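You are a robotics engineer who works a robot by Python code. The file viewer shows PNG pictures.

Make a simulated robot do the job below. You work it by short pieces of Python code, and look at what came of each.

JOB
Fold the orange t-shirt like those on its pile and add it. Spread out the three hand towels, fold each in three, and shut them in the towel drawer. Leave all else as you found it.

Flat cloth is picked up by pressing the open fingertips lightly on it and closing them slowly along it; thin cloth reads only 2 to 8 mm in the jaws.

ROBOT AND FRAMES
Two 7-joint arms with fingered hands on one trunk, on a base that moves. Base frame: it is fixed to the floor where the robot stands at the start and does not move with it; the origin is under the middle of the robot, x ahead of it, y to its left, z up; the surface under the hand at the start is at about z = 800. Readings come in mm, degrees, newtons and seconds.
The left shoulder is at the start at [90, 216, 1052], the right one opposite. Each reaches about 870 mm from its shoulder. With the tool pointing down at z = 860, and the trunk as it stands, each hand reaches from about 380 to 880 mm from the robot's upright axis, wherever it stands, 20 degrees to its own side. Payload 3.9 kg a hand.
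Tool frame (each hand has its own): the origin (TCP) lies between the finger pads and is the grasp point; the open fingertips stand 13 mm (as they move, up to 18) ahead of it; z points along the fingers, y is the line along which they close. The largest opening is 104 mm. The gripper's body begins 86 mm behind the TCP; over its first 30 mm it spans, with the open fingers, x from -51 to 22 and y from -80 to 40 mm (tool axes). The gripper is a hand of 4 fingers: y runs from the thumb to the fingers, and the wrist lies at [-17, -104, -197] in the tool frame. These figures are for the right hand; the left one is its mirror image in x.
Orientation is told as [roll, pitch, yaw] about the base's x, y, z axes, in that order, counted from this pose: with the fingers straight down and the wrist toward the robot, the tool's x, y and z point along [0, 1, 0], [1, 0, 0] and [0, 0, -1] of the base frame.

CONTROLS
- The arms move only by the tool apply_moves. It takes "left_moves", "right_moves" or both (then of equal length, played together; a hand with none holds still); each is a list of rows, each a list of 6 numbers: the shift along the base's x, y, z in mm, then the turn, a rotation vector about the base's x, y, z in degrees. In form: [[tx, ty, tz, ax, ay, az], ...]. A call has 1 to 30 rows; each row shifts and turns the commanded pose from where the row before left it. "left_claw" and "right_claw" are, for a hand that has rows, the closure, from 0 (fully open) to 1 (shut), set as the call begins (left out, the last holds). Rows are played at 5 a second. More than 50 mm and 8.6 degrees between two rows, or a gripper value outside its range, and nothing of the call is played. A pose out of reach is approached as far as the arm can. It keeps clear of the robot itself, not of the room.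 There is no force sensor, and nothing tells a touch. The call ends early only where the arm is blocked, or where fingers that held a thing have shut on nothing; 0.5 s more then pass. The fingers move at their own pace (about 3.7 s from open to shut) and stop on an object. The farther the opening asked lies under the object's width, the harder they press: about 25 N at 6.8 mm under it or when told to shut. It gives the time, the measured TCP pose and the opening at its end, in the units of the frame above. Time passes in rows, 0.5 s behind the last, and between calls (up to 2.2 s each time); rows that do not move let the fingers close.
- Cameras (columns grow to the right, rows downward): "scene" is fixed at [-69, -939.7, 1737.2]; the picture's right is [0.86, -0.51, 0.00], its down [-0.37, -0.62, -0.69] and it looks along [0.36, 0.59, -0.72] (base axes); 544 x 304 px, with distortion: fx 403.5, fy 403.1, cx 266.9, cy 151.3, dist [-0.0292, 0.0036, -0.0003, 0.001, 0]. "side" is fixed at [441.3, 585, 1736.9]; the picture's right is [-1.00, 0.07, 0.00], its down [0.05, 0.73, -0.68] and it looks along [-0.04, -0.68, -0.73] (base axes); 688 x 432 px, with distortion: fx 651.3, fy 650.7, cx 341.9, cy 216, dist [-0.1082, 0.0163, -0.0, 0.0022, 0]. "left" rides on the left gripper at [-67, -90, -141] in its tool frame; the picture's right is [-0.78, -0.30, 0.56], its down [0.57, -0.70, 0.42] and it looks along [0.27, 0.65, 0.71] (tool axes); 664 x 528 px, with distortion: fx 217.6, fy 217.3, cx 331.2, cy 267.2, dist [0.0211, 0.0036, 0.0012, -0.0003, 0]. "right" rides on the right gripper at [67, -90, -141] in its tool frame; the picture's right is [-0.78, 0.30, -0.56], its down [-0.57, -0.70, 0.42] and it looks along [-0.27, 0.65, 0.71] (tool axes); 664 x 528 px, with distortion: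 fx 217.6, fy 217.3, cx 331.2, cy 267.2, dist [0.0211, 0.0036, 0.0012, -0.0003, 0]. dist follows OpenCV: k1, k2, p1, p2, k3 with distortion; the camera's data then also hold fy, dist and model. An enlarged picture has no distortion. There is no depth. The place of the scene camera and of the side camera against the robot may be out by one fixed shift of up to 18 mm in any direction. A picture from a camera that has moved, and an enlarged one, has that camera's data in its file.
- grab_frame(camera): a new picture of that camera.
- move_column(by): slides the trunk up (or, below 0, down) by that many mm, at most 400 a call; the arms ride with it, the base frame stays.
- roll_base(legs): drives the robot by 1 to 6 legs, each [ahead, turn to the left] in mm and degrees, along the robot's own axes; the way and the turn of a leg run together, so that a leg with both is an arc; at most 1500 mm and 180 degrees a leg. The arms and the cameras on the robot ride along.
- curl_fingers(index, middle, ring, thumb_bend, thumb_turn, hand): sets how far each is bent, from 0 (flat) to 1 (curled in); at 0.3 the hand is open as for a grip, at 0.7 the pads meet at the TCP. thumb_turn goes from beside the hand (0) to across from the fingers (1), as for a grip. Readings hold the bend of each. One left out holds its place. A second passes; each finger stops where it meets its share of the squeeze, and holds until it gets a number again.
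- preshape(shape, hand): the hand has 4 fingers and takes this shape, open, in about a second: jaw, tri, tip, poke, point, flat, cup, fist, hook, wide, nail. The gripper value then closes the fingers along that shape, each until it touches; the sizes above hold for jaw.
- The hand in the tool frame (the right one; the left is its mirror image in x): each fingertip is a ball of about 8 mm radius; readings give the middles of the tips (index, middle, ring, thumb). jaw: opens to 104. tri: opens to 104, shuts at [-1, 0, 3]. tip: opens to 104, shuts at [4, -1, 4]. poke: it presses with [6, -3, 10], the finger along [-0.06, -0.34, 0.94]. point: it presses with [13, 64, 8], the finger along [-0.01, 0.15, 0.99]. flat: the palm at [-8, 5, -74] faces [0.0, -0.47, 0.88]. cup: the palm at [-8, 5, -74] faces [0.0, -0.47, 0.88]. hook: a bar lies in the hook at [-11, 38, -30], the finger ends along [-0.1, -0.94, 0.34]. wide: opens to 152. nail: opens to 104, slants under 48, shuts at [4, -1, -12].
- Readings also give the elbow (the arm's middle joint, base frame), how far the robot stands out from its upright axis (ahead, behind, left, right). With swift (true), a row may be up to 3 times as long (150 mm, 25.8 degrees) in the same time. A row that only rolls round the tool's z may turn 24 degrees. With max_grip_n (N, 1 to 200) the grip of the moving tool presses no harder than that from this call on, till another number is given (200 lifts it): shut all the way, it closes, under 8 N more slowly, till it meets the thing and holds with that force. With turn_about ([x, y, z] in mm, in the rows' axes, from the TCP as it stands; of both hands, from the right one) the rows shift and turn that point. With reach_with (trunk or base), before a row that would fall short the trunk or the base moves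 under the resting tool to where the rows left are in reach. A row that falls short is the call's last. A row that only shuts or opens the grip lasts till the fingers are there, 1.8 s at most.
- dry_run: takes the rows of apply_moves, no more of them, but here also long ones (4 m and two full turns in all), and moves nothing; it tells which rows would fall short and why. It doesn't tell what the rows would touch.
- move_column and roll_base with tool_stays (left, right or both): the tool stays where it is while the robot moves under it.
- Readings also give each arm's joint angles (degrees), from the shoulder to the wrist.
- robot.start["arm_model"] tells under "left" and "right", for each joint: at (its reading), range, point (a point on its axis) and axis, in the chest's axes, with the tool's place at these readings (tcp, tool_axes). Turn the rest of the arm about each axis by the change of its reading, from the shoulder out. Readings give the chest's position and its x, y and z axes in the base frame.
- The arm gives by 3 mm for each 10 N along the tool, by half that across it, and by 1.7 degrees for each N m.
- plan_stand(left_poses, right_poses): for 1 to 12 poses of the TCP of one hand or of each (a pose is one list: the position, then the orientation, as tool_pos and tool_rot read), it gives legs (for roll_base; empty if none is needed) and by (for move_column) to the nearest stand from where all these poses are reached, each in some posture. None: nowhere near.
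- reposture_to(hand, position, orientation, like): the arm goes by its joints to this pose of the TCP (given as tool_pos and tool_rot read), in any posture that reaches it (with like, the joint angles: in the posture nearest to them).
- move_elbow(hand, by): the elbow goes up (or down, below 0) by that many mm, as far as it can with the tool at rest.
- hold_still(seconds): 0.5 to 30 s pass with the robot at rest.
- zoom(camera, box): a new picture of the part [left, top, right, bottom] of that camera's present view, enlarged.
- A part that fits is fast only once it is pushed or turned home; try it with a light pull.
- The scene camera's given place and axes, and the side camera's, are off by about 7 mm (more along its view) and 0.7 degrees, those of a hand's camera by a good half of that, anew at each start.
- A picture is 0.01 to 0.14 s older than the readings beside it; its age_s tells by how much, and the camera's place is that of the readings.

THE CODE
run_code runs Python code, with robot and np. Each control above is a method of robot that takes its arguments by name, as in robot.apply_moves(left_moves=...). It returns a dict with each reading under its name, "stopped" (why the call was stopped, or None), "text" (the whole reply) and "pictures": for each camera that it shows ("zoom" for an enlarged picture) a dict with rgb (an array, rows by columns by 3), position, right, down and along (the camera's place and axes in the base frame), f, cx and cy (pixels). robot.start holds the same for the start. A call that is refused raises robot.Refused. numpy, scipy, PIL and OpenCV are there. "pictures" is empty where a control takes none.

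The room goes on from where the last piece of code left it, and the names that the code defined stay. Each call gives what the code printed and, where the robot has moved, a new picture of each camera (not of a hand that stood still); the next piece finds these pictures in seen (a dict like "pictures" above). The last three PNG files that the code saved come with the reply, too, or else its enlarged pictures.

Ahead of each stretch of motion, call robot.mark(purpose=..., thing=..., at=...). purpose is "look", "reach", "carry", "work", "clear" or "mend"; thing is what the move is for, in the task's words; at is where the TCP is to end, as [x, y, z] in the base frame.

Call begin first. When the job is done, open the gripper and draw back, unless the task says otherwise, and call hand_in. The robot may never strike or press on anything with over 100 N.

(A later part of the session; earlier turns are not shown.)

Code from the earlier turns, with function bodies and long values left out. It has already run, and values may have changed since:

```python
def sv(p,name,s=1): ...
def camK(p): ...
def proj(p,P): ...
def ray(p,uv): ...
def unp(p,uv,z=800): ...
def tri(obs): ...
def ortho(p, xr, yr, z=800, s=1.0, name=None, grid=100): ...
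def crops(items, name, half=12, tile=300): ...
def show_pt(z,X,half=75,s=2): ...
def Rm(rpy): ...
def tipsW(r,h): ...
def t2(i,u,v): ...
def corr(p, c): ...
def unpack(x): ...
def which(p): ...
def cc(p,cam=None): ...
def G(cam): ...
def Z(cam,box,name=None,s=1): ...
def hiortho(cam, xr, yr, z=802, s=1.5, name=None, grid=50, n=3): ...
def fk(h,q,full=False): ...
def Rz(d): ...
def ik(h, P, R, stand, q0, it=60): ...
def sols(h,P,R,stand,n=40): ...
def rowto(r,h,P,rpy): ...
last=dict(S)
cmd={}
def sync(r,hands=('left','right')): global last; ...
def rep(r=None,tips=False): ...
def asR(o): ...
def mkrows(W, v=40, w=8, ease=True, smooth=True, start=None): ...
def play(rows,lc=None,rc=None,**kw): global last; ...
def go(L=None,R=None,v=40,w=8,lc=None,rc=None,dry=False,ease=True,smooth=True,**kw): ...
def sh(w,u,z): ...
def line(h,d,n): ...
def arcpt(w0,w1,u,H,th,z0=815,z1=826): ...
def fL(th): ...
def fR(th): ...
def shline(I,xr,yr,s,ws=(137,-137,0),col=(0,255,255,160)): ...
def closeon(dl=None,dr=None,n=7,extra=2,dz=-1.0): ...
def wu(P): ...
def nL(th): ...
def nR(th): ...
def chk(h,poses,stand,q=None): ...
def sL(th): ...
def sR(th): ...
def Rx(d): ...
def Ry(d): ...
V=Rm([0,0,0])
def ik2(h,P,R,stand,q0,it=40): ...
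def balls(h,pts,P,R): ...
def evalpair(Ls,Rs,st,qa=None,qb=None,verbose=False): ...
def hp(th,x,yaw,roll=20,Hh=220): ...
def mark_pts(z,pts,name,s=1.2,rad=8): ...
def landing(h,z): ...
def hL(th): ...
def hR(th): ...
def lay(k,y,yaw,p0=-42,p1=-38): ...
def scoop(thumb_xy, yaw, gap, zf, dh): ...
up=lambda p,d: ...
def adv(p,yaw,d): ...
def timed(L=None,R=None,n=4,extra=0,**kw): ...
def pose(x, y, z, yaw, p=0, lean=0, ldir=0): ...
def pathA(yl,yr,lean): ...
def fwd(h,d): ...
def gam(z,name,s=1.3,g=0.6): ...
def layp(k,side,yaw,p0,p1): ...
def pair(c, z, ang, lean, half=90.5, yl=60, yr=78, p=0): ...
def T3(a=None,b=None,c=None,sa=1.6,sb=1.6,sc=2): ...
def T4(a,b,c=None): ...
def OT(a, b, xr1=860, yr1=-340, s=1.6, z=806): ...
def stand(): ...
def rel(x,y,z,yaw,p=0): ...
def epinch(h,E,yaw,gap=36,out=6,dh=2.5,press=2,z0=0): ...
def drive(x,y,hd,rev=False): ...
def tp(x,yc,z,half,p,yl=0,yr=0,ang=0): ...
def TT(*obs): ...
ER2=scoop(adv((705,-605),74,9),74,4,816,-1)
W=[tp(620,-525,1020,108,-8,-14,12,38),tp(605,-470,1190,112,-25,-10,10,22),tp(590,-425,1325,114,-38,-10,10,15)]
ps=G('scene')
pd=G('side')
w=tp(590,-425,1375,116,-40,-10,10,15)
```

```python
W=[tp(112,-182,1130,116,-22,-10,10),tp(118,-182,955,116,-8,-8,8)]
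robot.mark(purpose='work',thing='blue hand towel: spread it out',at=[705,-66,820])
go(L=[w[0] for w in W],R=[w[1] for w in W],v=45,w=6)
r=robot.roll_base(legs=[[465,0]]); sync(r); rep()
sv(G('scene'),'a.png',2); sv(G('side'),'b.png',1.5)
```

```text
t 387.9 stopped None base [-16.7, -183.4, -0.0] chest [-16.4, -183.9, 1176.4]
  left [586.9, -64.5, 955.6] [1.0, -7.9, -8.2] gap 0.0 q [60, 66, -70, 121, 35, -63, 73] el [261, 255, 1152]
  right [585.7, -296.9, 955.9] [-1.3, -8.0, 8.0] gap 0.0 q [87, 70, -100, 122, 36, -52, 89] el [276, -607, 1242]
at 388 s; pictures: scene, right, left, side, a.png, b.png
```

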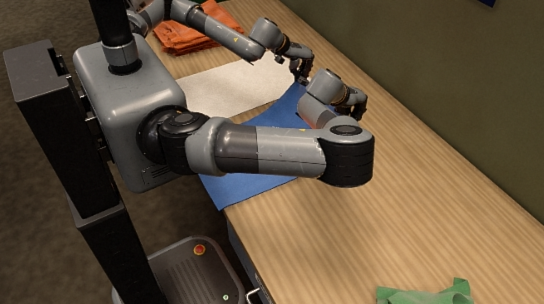

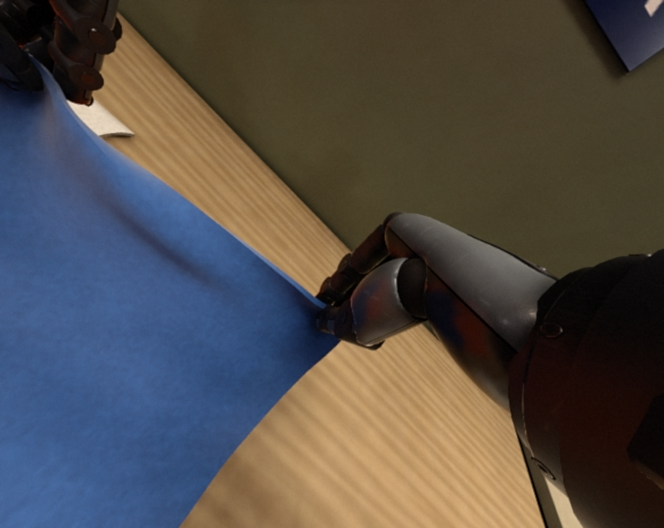

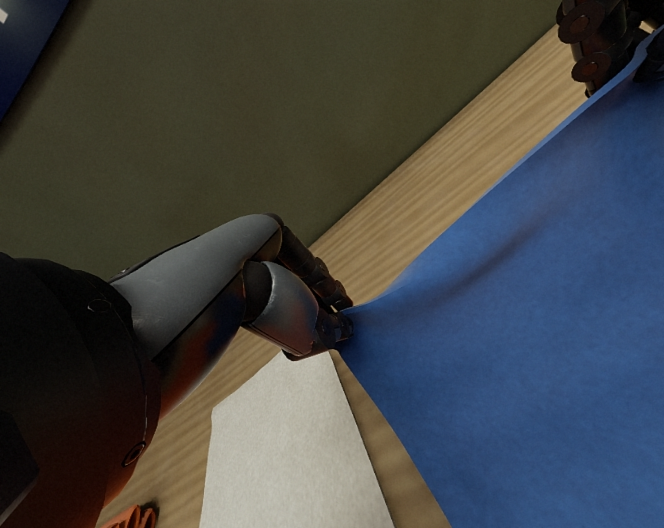

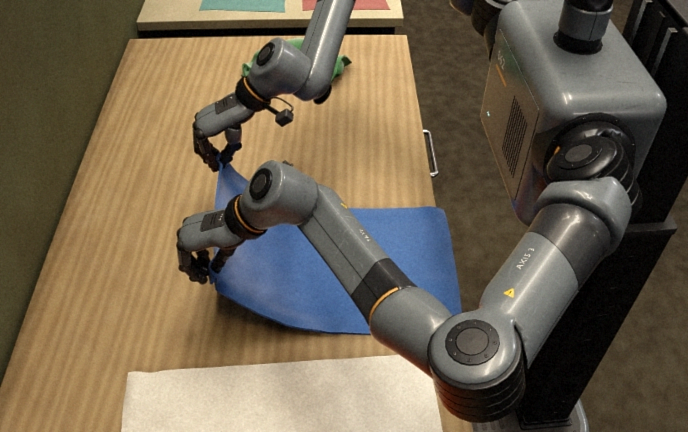

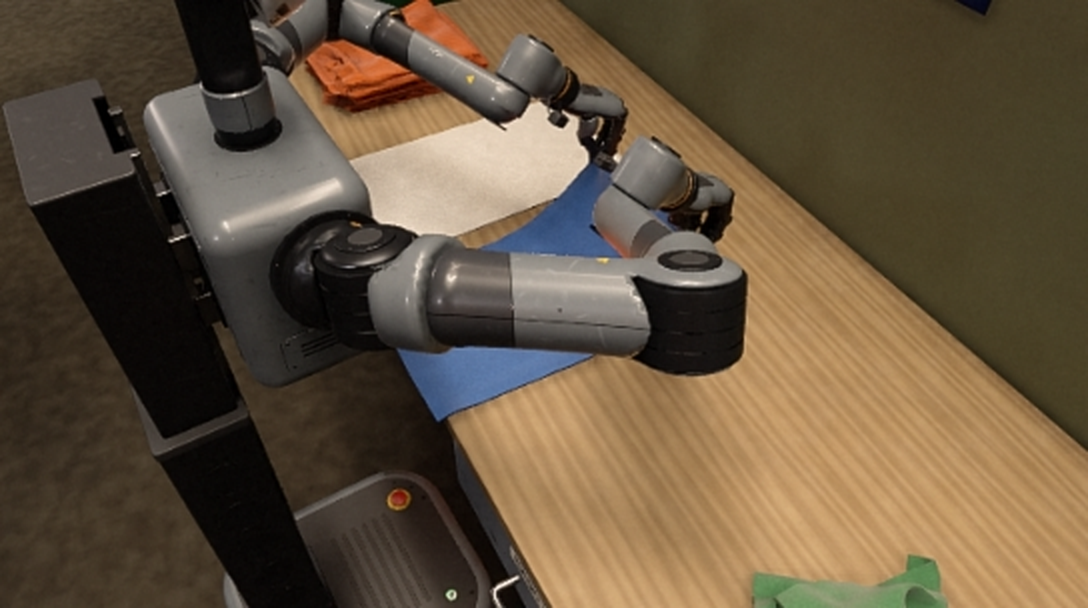

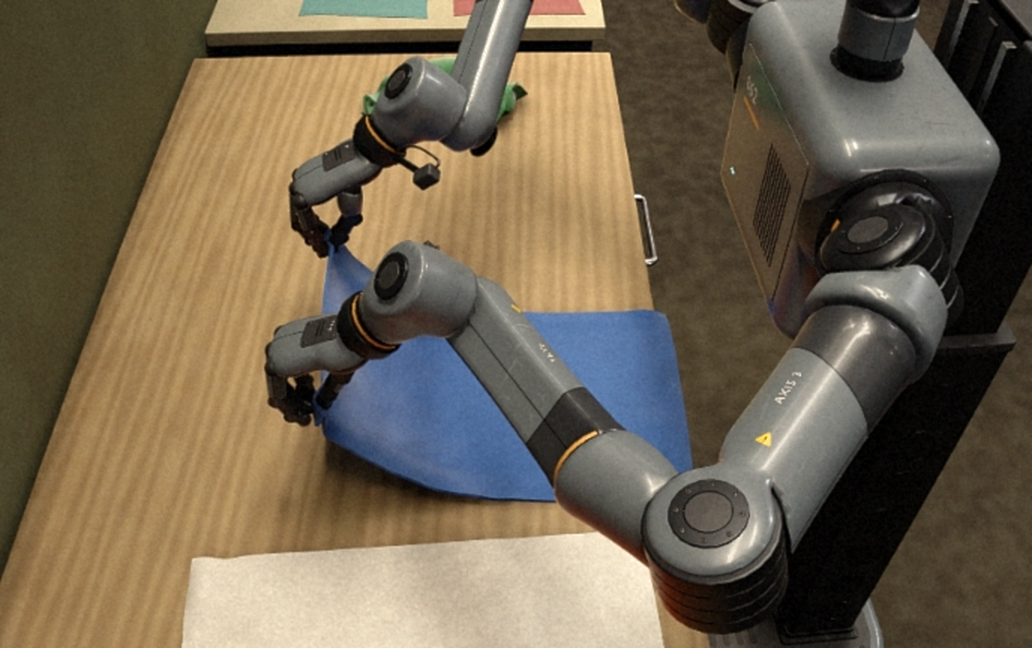

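```python
A=tp(680,-182,880,116,0,-4,4); B=tp(712,-182,820,116,4,0,0); B=(B[0],up(B[1],-4))
go(L=[A[0],B[0]],R=[A[1],B[1]],v=25); print(last['left_tool_pos'],last['right_tool_pos'])
robot.mark(purpose='clear',thing='blue hand towel',at=[600,-66,960])
play({h:np.r_[line(h,fwd(h,12)+[0,0,2],6)] for h in ('left','right')},lc=1-36/104,rc=1-36/104)
go(L=[(cmd['left'][0]+[0,0,40],None),rel(600,118,970,0,-3)],R=[(cmd['right'][0]+[0,0,44],None),rel(600,-118,970,0,-3)],v=35); rep()
hiortho('side',(160,800),(-400,40),805,1.6,'a.png',50); ortho(G('left'),(400,800),(-400,40),805,2,'b.png',50)
hiortho('side',(260,620),(-980,-660),830,3,'c.png',20,n=5)
```

```text
[712.9, -66.4, 819.4] [712.8, -297.8, 815.3]
t 394.3 stopped None base [-16.7, -183.4, -0.0] chest [-14.7, -183.3, 1175.7]
  left [584.6, -65.2, 969.1] [-0.1, -2.8, 0.2] gap 36.8 q [64, 63, -68, 120, 43, -73, 77] el [275, 243, 1158]
  right [584.6, -300.9, 969.5] [-0.1, -2.8, -0.2] gap 35.2 q [92, 68, -101, 121, 48, -58, 90] el [281, -596, 1260]
at 394 s; pictures: scene, right, left, side, a.png, b.png, c.png
```

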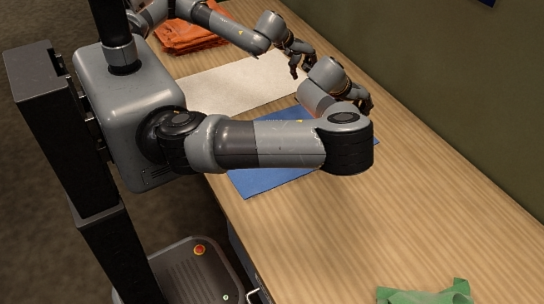

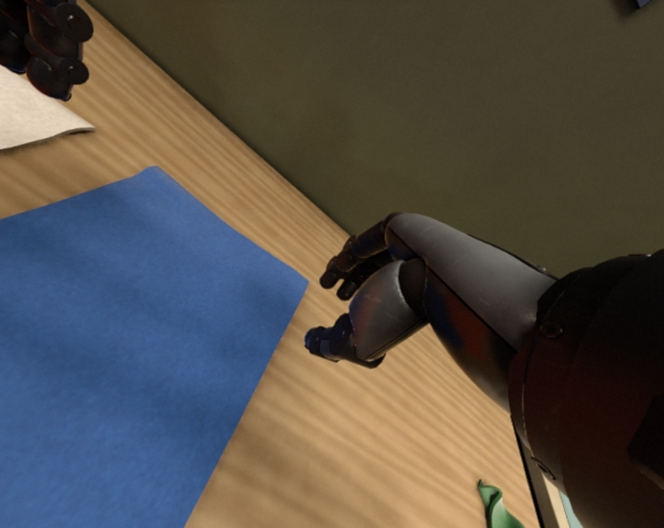

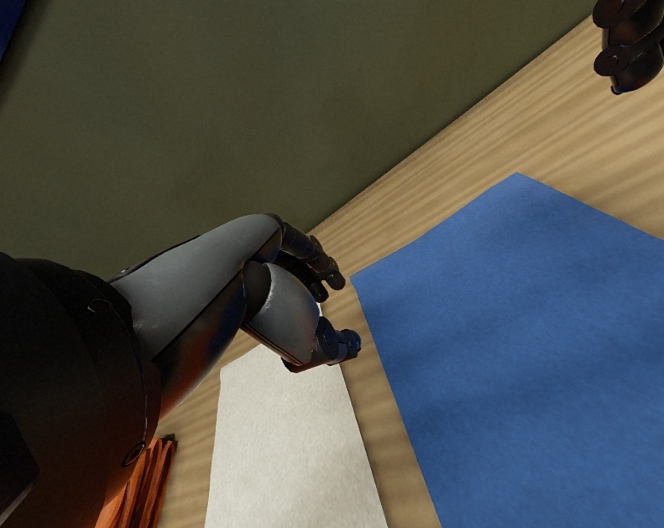

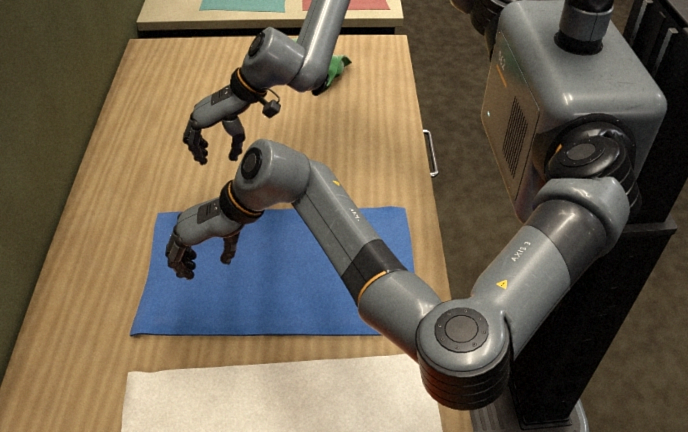

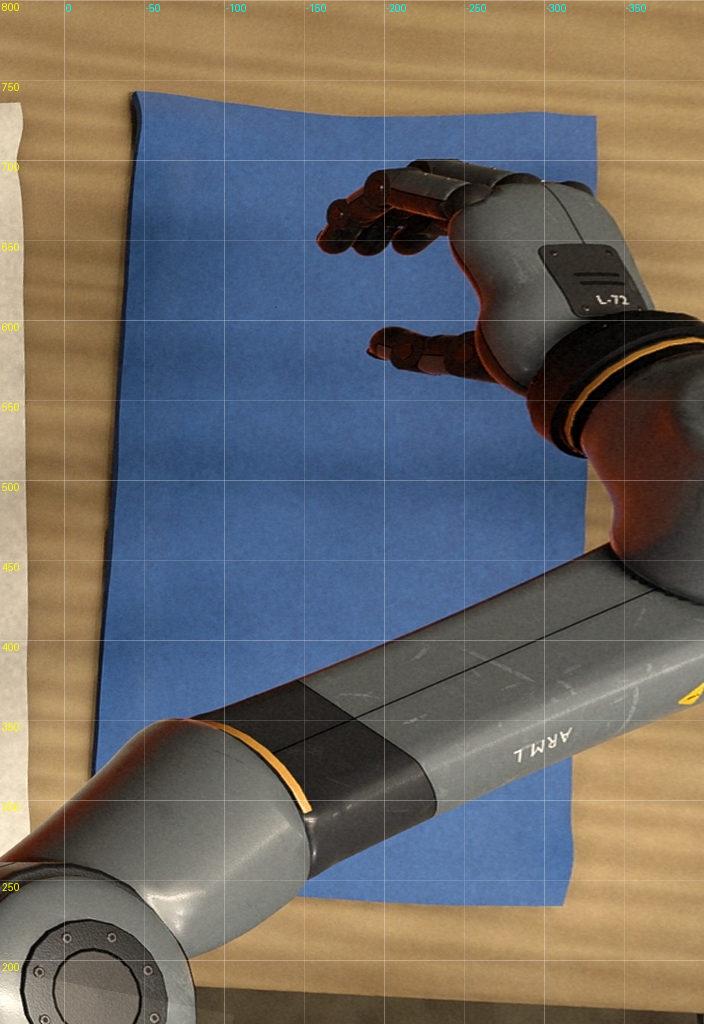

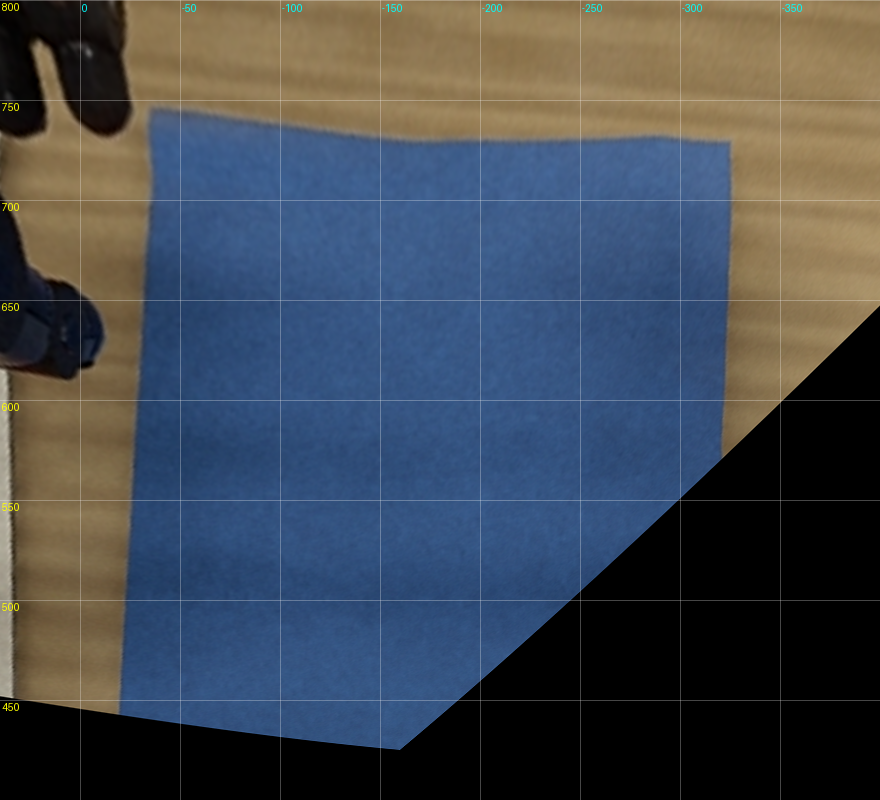

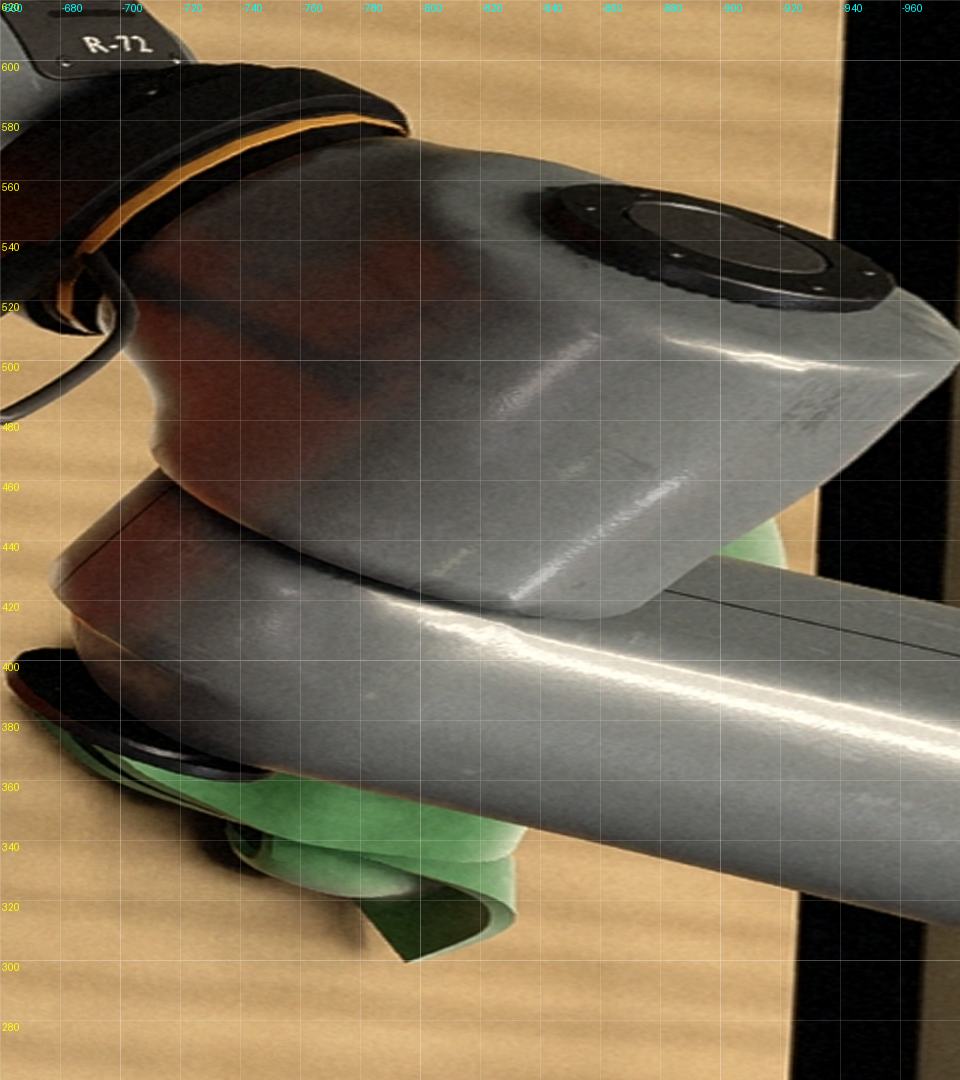

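```python
robot.mark(purpose='reach',thing='green hand towel',at=[375,-755,865])
drive(-130,-560,-25); rep()
pl=G('left');pr=G('right'); sv(pl,'a.png',1.5); sv(pr,'b.png',1.5)
```

```text
[[0.0, -106.7], [393.3, 0.0], [0.0, 81.7]] None
t 404.9 stopped None base [-124.2, -561.7, -23.4] chest [-125.4, -565.3, 1175.6]
  left [470.4, -700.3, 969.0] [0.0, -3.0, -23.6] gap 36.8 q [64, 63, -68, 120, 42, -73, 77] el [312, -292, 1157]
  right [375.3, -916.0, 968.6] [-0.1, -2.7, -23.6] gap 35.2 q [92, 68, -100, 121, 48, -58, 90] el [-23, -1062, 1259]
at 405 s; pictures: scene, right, left, side, a.png, b.png
```

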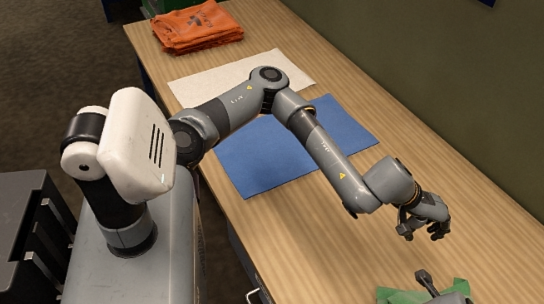

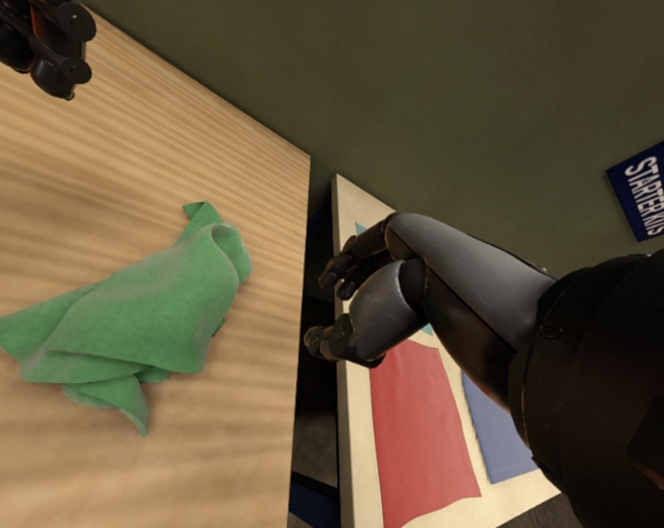

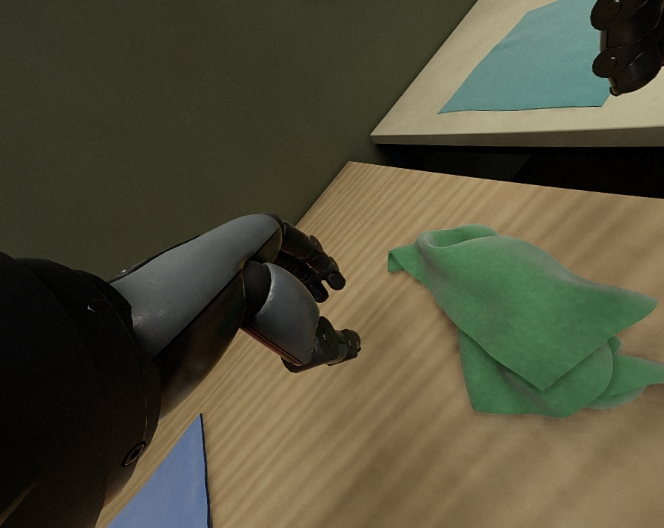

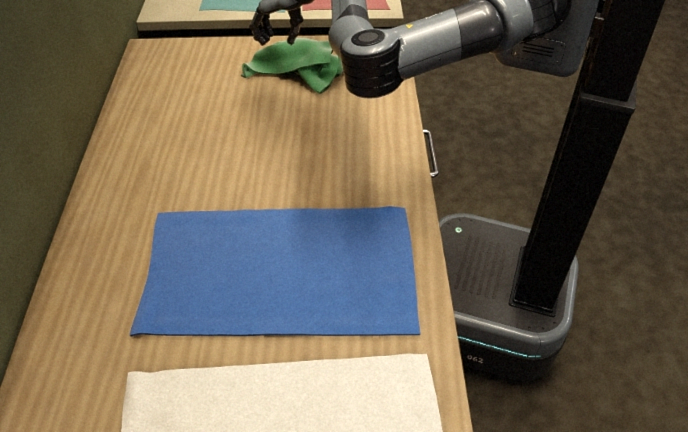

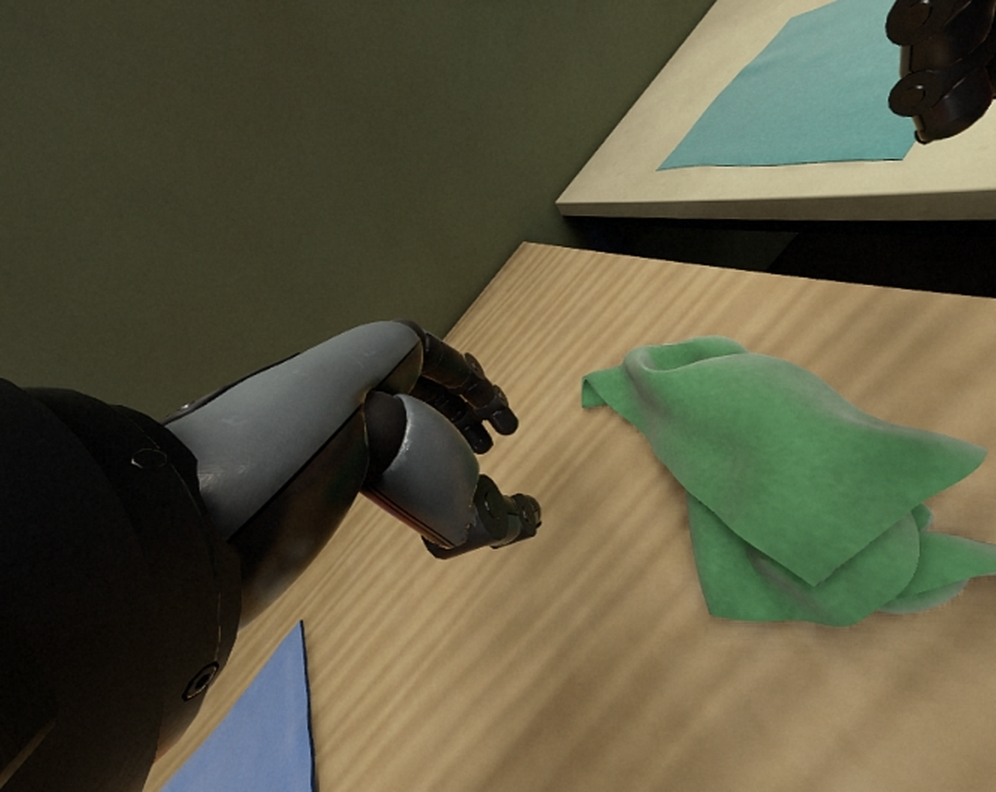

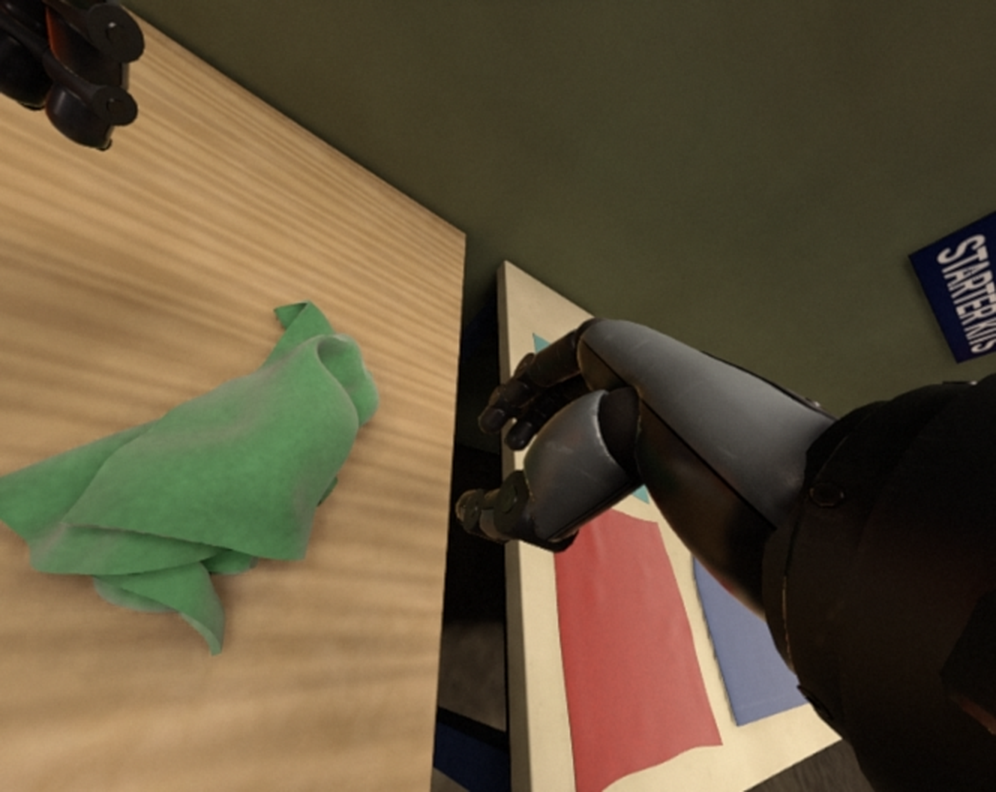

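```python
zl=Z('left',[370,210,470,300]); zr=Z('right',[165,185,265,285]); zd=Z('side',[232,45,292,90]); zs=Z('scene',[435,268,485,304])
gam(zl,'a.png',1.3,0.85); gam(zr,'b.png',1.3,0.85); gam(zd,'c.png',1.3,0.7)
```

```text
at 405 s; pictures: a.png, b.png, c.png
```

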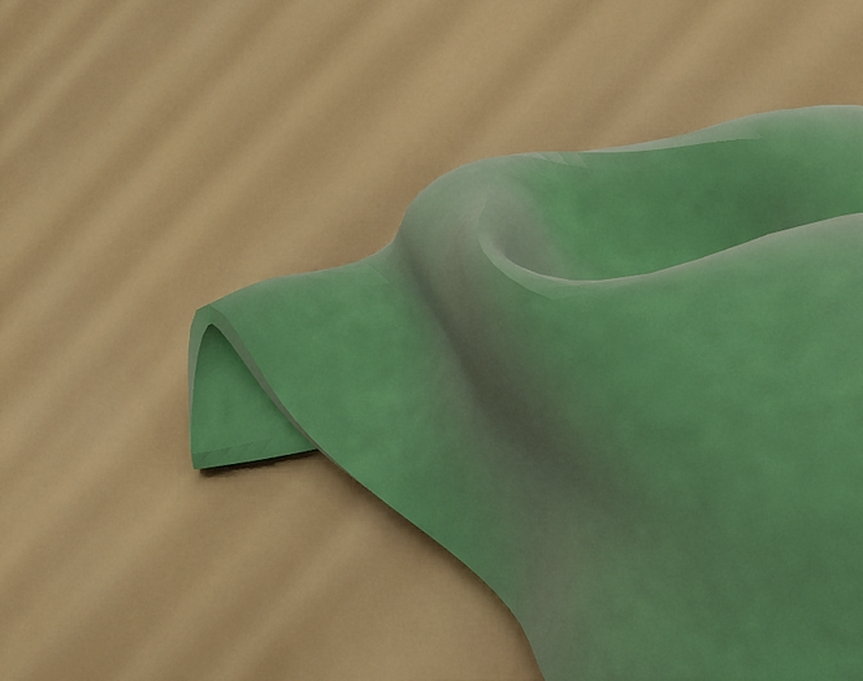

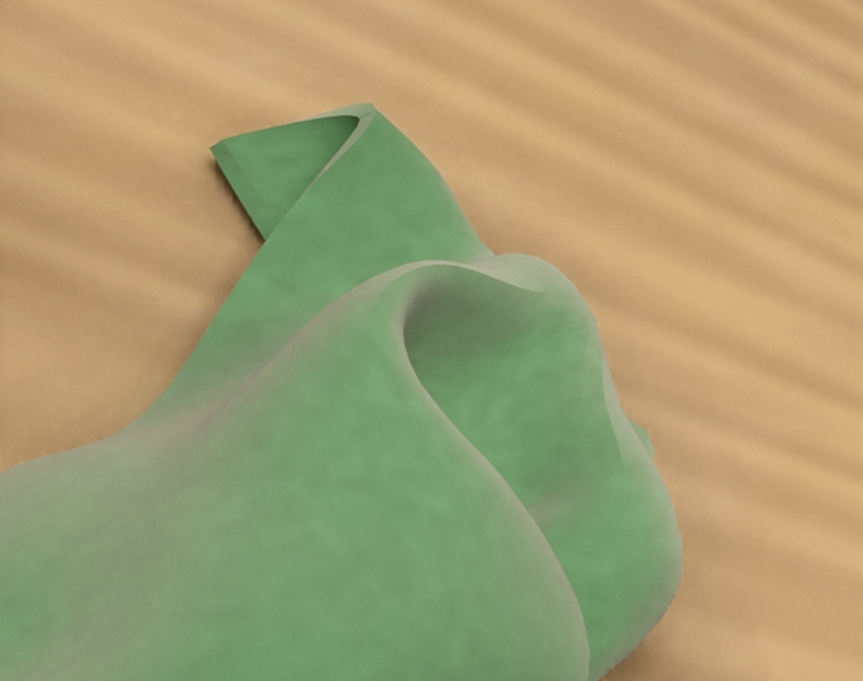

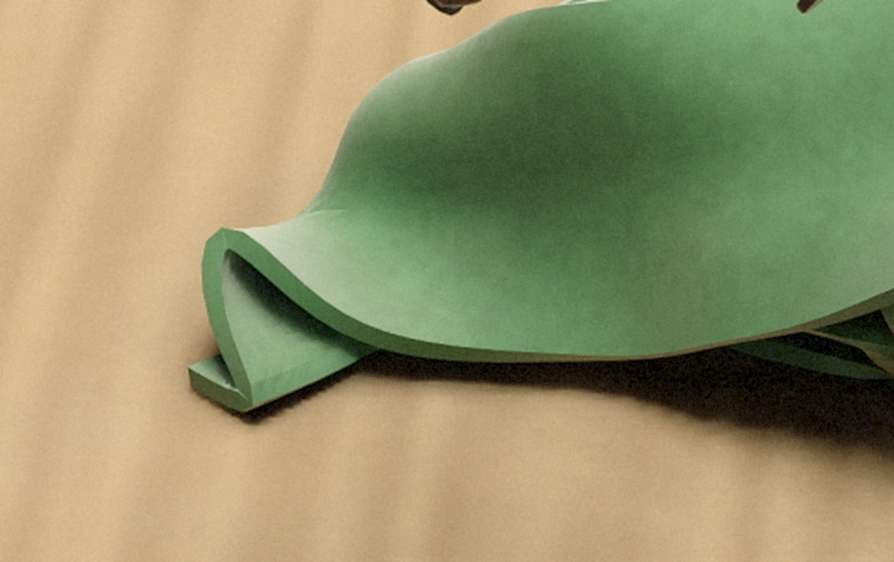

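```python
zl=Z('left',[450,280,664,440]); zr=Z('right',[0,270,220,440]); zd=Z('side',[285,35,355,98]); zs=Z('scene',[370,270,430,304])
gam(zl,'a.png',1.4,0.85); gam(zr,'b.png',1.4,0.85); gam(zd,'c.png',1.4,0.7)
pl=G('left');pr=G('right');pd=G('side')
print('G1',tri([(pl,(543,391)),(pr,(42,348))]))
print('G3',tri([(pl,(472,410)),(pd,(318.5,93))]))
print('G4',tri([(pr,(144,437)),(pd,(351,59))]))
print('fold corner',tri([(pl,(657,302)),(pr,(202,373))]))
```

```text
G1 (array([ 357.7, -749.1,  861.1]), [1.7, 1.7])
G3 (array([ 386.6, -699.2,  811.2]), [0.8, 0.8])
G4 (array([ 299. , -822.6,  822.8]), [0.1, 0.1])
fold corner (array([ 341.5, -849.7,  847.4]), [2.1, 2.1])
at 405 s; pictures: a.png, b.png, c.png
```

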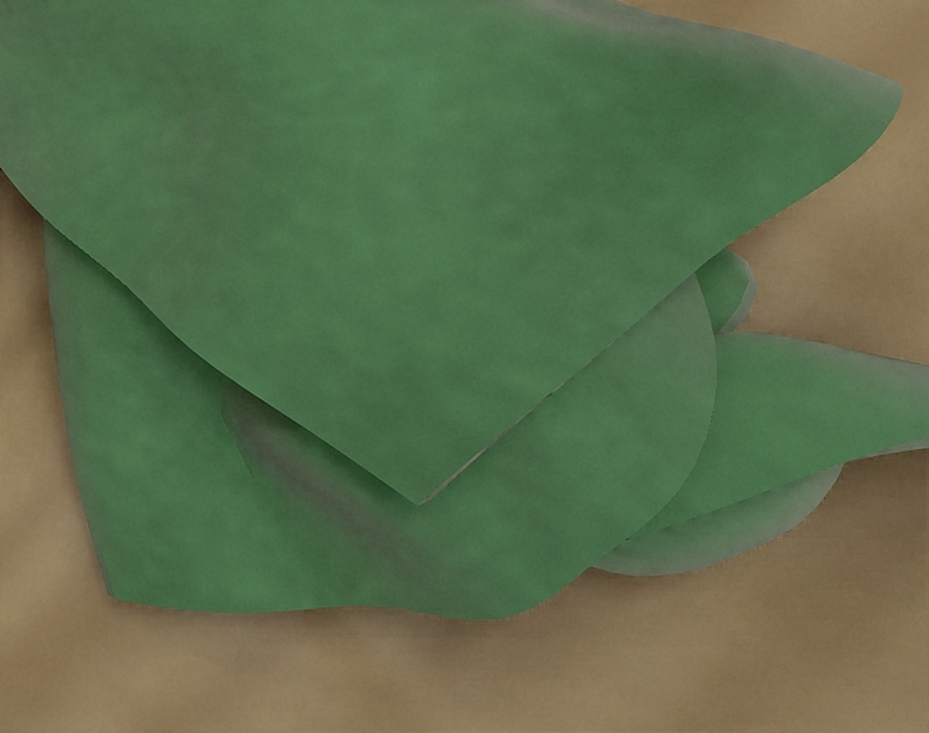

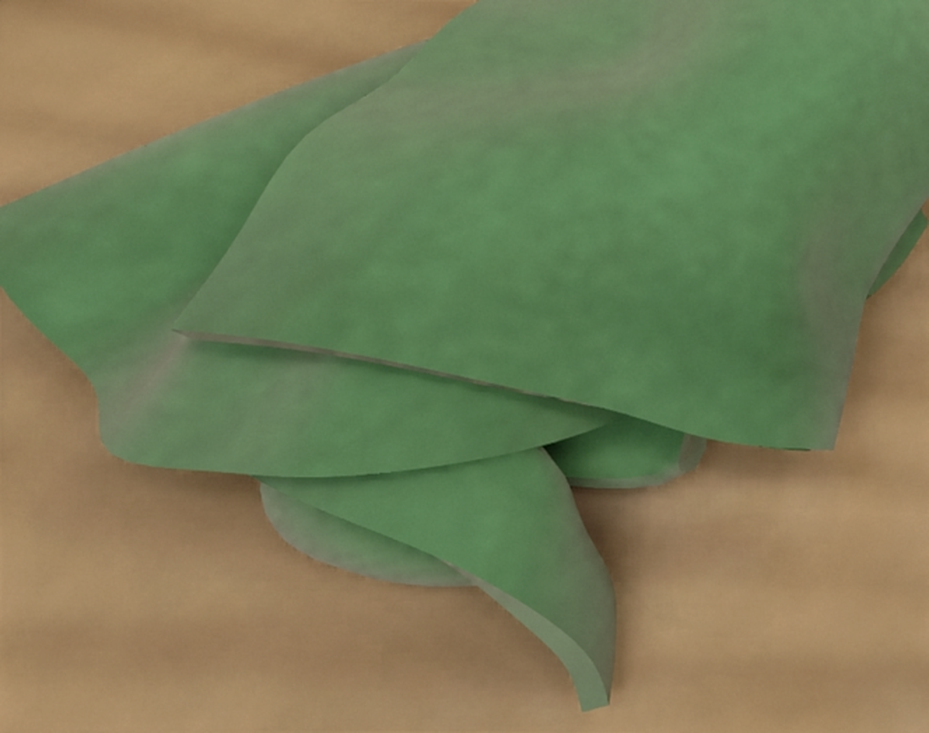

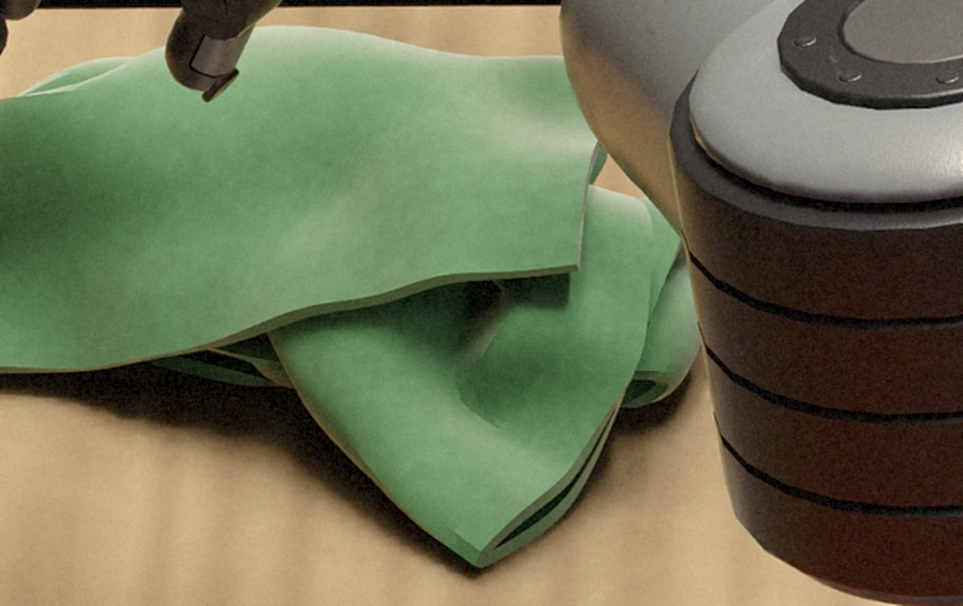

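```python
PR=scoop((381,-739),-75,36,868,-16); ER2=scoop(adv((381,-739),-75,4),-75,4,857,-2)
HL=pose(610,-730,960,-75,-8)
for st in [stand(),(-60,-590,-23,1176),(-100,-570,-35,1176),(-60,-560,-38,1176)]:
    print(np.round(st),evalpair([HL,HL,pose(575,-790,825,-90)],[up(PR,70),PR,pose(370,-740,960,-75)],st,last['left_joint angles'],last['right_joint angles'],True)[:2])
_=go(L=[HL,HL],R=[up(PR,80),PR],dry=True)
```

```text
L [ 610 -730  960] [ 64  45 -50  70  90 -55 -24] e0 elz1126 | R [ 387 -762  933] [ 103   17 -106   97   71 -105  151] e0 elz1246 | m10 clr54
 L [ 610 -730  960] [ 64  45 -49  70  90 -55 -24] e0 elz1126 | R [ 387 -762  863] [  91   13 -106   90   61 -106  151] e0 elz1177 | m9 clr98
 L [ 575 -790  825] [ 70  17 -51  30  92 -59 -54] e0 elz1104 | R [ 370 -740  960] [  99   28  -92  104   77 -101  146] e0 elz1249 | m5 clr-16
[-124. -562.  -23. 1176.] (np.float64(5.354003830127592), np.float64(-15.677676641251907))
 L [ 610 -730  960] [ 57  57 -50  93  86 -51 -11] e0 elz1126 | R [ 387 -762  933] [ 111   16 -108  110   82 -104  163] e0 elz1283 | m9 clr54
 L [ 610 -730  960] [ 57  57 -50  93  86 -51 -11] e0 elz1125 | R [ 387 -762  863] [  97   13 -109  104   70 -107  165] e0 elz1208 | m7 clr98
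 L [ 575 -790  825] [ 56  37 -56  74  84 -54 -31] e0 elz1070 | R [ 370 -740  960] [ 104   30  -94  117   83 -101  158] e0 elz1276 | m14 clr46
[ -60 -590  -23 1176] (np.float64(7.309702761224713), np.float64(45.512689787546165))
 L [ 610 -730  960] [ 51  71 -48  93  94 -47 -14] e0 elz1150 | R [ 387 -762  933] [ 106    3 -103   90   70 -104  148] e0 elz1237 | m11 clr54
 L [ 610 -730  960] [ 51  71 -47  93  93 -47 -14] e0 elz1150 | R [ 387 -762  863] [  92   -1 -105   83   59 -105  147] e0 elz1166 | m10 clr98
 L [ 575 -790  825] [ 51  50 -52  74  90 -52 -33] e0 elz1083 | R [ 370 -740  960] [103  14 -91  98  77 -99 143] e0 elz1248 | m16 clr40
[-100 -570  -35 1176] (np.float64(9.675785977969866), np.float64(40.49680898326068))
 L [ 610 -730  960] [ 47  81 -49 105  90 -41  -4] e0 elz1172 | R [ 387 -762  933] [ 109    5 -103   99   72 -104  152] e0 elz1255 | m11 clr54
 L [ 610 -730  960] [ 47  81 -49 105  90 -41  -4] e0 elz1172 | R [ 387 -762  863] [  96    1 -106   93   61 -105  152] e0 elz1182 | m10 clr98
 L [ 575 -790  825] [ 46  57 -54  88  85 -47 -22] e0 elz1088 | R [ 370 -740  960] [104  17 -91 107  77 -99 147] e0 elz1259 | m16 clr60
[ -60 -560  -38 1176] (np.float64(9.531381365630978), np.float64(54.21621780711216))
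10 rows: every row is in reach
left fingertips at the last pose, as now bent (base frame): [[608.0, -758.0, 960.0], [627.0, -753.0, 960.0], [647.0, -747.0, 963.0], [603.0, -705.0, 953.0]]
right fingertips at the last pose, as now bent (base frame): [[402.0, -783.0, 868.0], [383.0, -789.0, 869.0], [363.0, -793.0, 871.0], [381.0, -737.0, 852.0]]
at 405 s; pictures: scene, side
```

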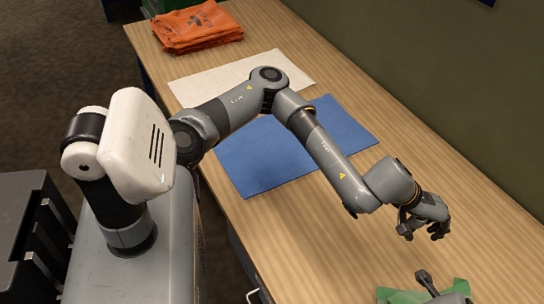

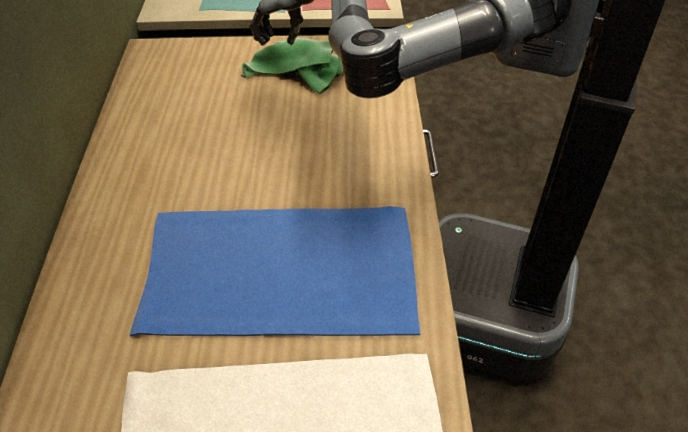

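```python
PR=scoop((378,-739),-68,36,867,-15); ER2=scoop(adv((378,-739),-68,5),-68,4,857,-2)
HL=pose(600,-715,965,-70,-8)
go(L=[HL,HL],R=[up(PR,90),up(PR,25)],v=32,w=8); 
go(R=[PR],v=12); rep(tips=True); print(tipsW(last,'right').round(1))
gam(Z('right',[200,200,420,420]),'a.png',1.3,0.8); gam(Z('left',[380,60,664,400]),'b.png',1.4,0.8)
```

```text
t 408.4 stopped None base [-124.2, -561.7, -23.4] chest [-125.3, -564.9, 1175.7]
  left [600.3, -715.3, 964.9] [0.1, -8.3, -70.1] gap 36.8 q [68, 56, -63, 80, 94, -45, -13] el [326, -332, 1162]
     bend [0.56, 0.56, 0.56, 0.56, 1.0] tips [[-9.5, 25.7, 4.5], [10.9, 26.2, 4.0], [31.8, 25.7, 0.3], [0.4, -26.0, 3.0]] cmd [ 600. -715.  965.]
  right [386.9, -760.7, 862.7] [0.0, -18.4, -68.1] gap 35.2 q [93, 15, -108, 95, 58, -101, 150] el [150, -878, 1191]
     bend [0.56, 0.56, 0.56, 0.57, 1.0] tips [[8.2, 25.1, 4.5], [-11.5, 25.5, 3.8], [-32.6, 25.8, 0.7], [-0.2, -27.4, 2.6]] cmd [ 386.9 -761.   862.9]
[[ 403.9 -781.1  866.4]
 [ 385.7 -788.6  867.1]
 [ 365.9 -795.8  870.2]
 [ 377.3 -737.4  851.6]]
at 408 s; pictures: scene, right, left, side, a.png, b.png
```

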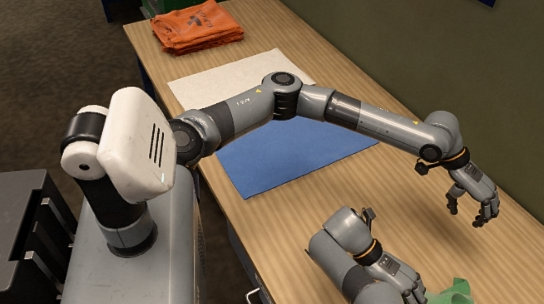

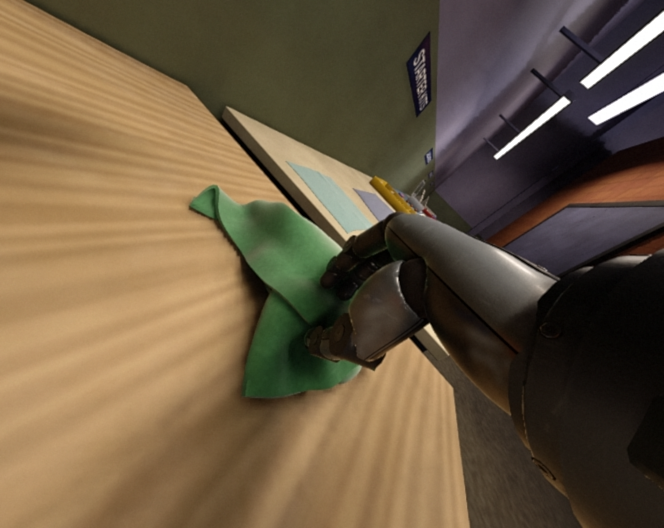

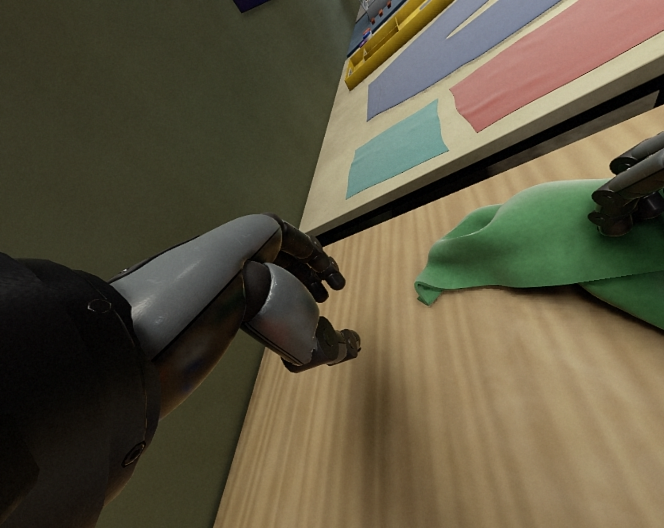

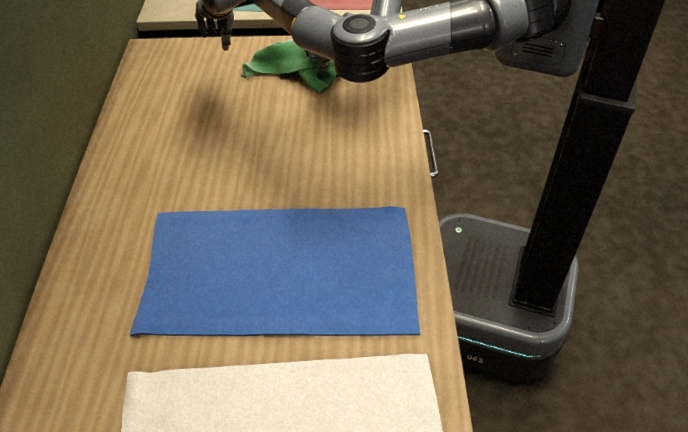

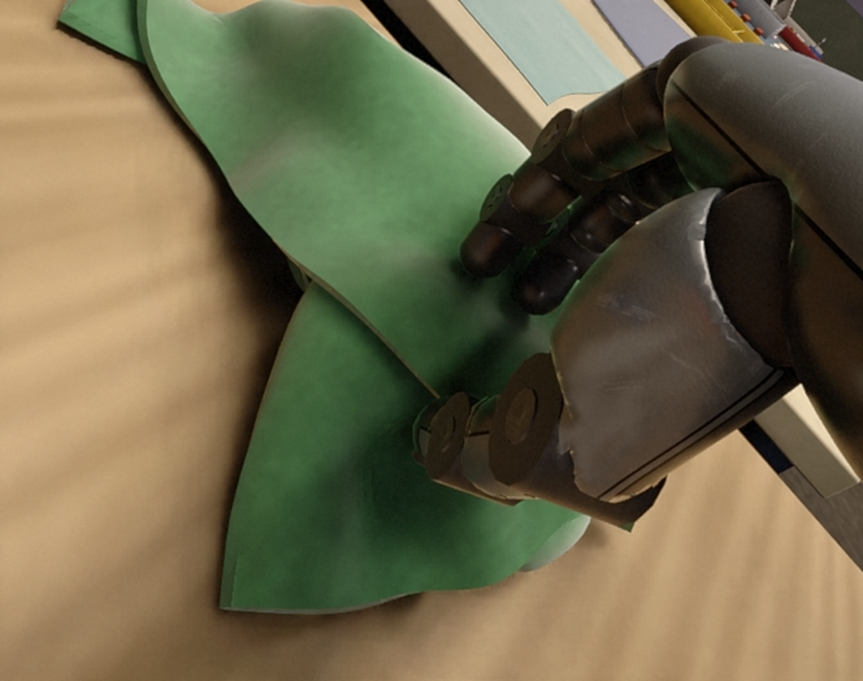

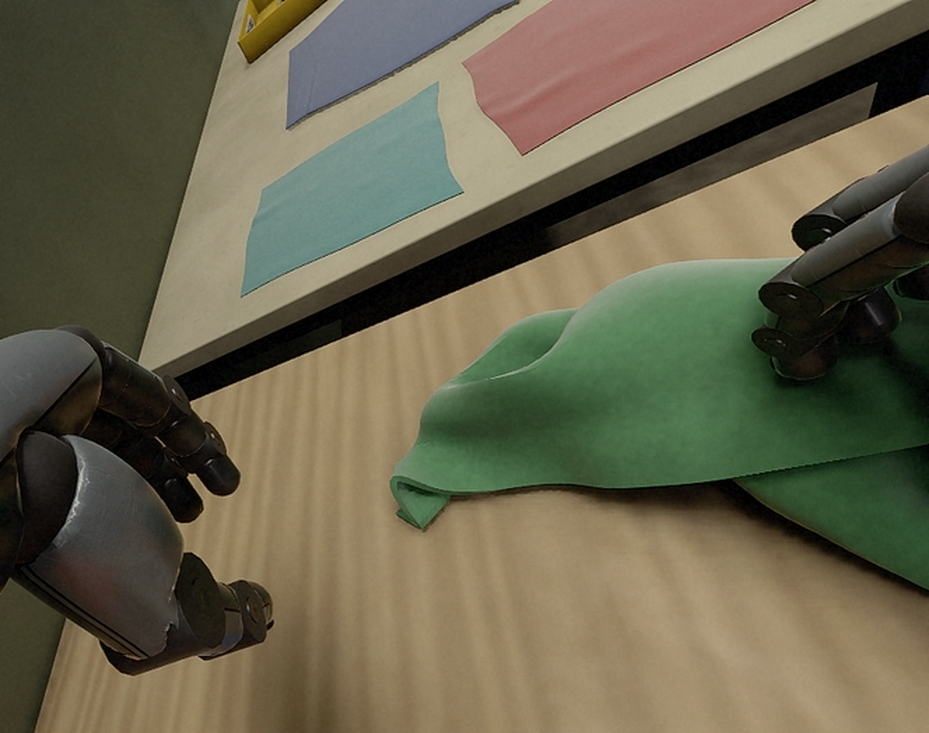

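```python
timed(None,scoop((378,-739),-68,36,860,-9),1)
ER2=scoop(adv((378,-739),-68,7),-68,4,855,-2)
timed(None,ER2,6,2,rc=1)
robot.mark(purpose='carry',thing='green hand towel: lift one corner',at=[365,-730,960])
Rw=[(cmd['right'][0]+[0,0,40],None),pose(375,-735,965,-62,-8)]
go(R=Rw,v=18); rep(tips=True)
gam(Z('right',[120,150,420,420]),'a.png',1.3,0.8); gam(Z('left',[380,60,664,400]),'b.png',1.4,0.8)
```

```text
t 413.3 stopped None base [-124.2, -561.7, -23.4] chest [-125.4, -564.6, 1174.5]
  left [600.0, -715.7, 964.8] [0.1, -8.3, -70.1] gap 36.8 q [68, 56, -63, 80, 94, -45, -13] el [326, -332, 1161]
     bend [0.56, 0.56, 0.56, 0.56, 1.0] tips [[-9.5, 25.7, 4.5], [10.9, 26.2, 4.0], [31.8, 25.7, 0.3], [0.4, -26.0, 3.0]] cmd [ 600. -715.  965.]
  right [374.8, -735.0, 965.0] [-0.3, -8.0, -61.9] gap 0.0 q [101, 27, -96, 108, 67, -100, 140] el [130, -917, 1254]
     bend [0.68, 0.7, 0.72, 0.7, 1.0] tips [[6.8, 4.9, 4.2], [-10.0, 5.0, 5.1], [-29.0, 0.2, -0.3], [-1.0, -13.2, 4.5]] cmd [ 375. -735.  965.]
at 413 s; pictures: scene, right, side, a.png, b.png
```

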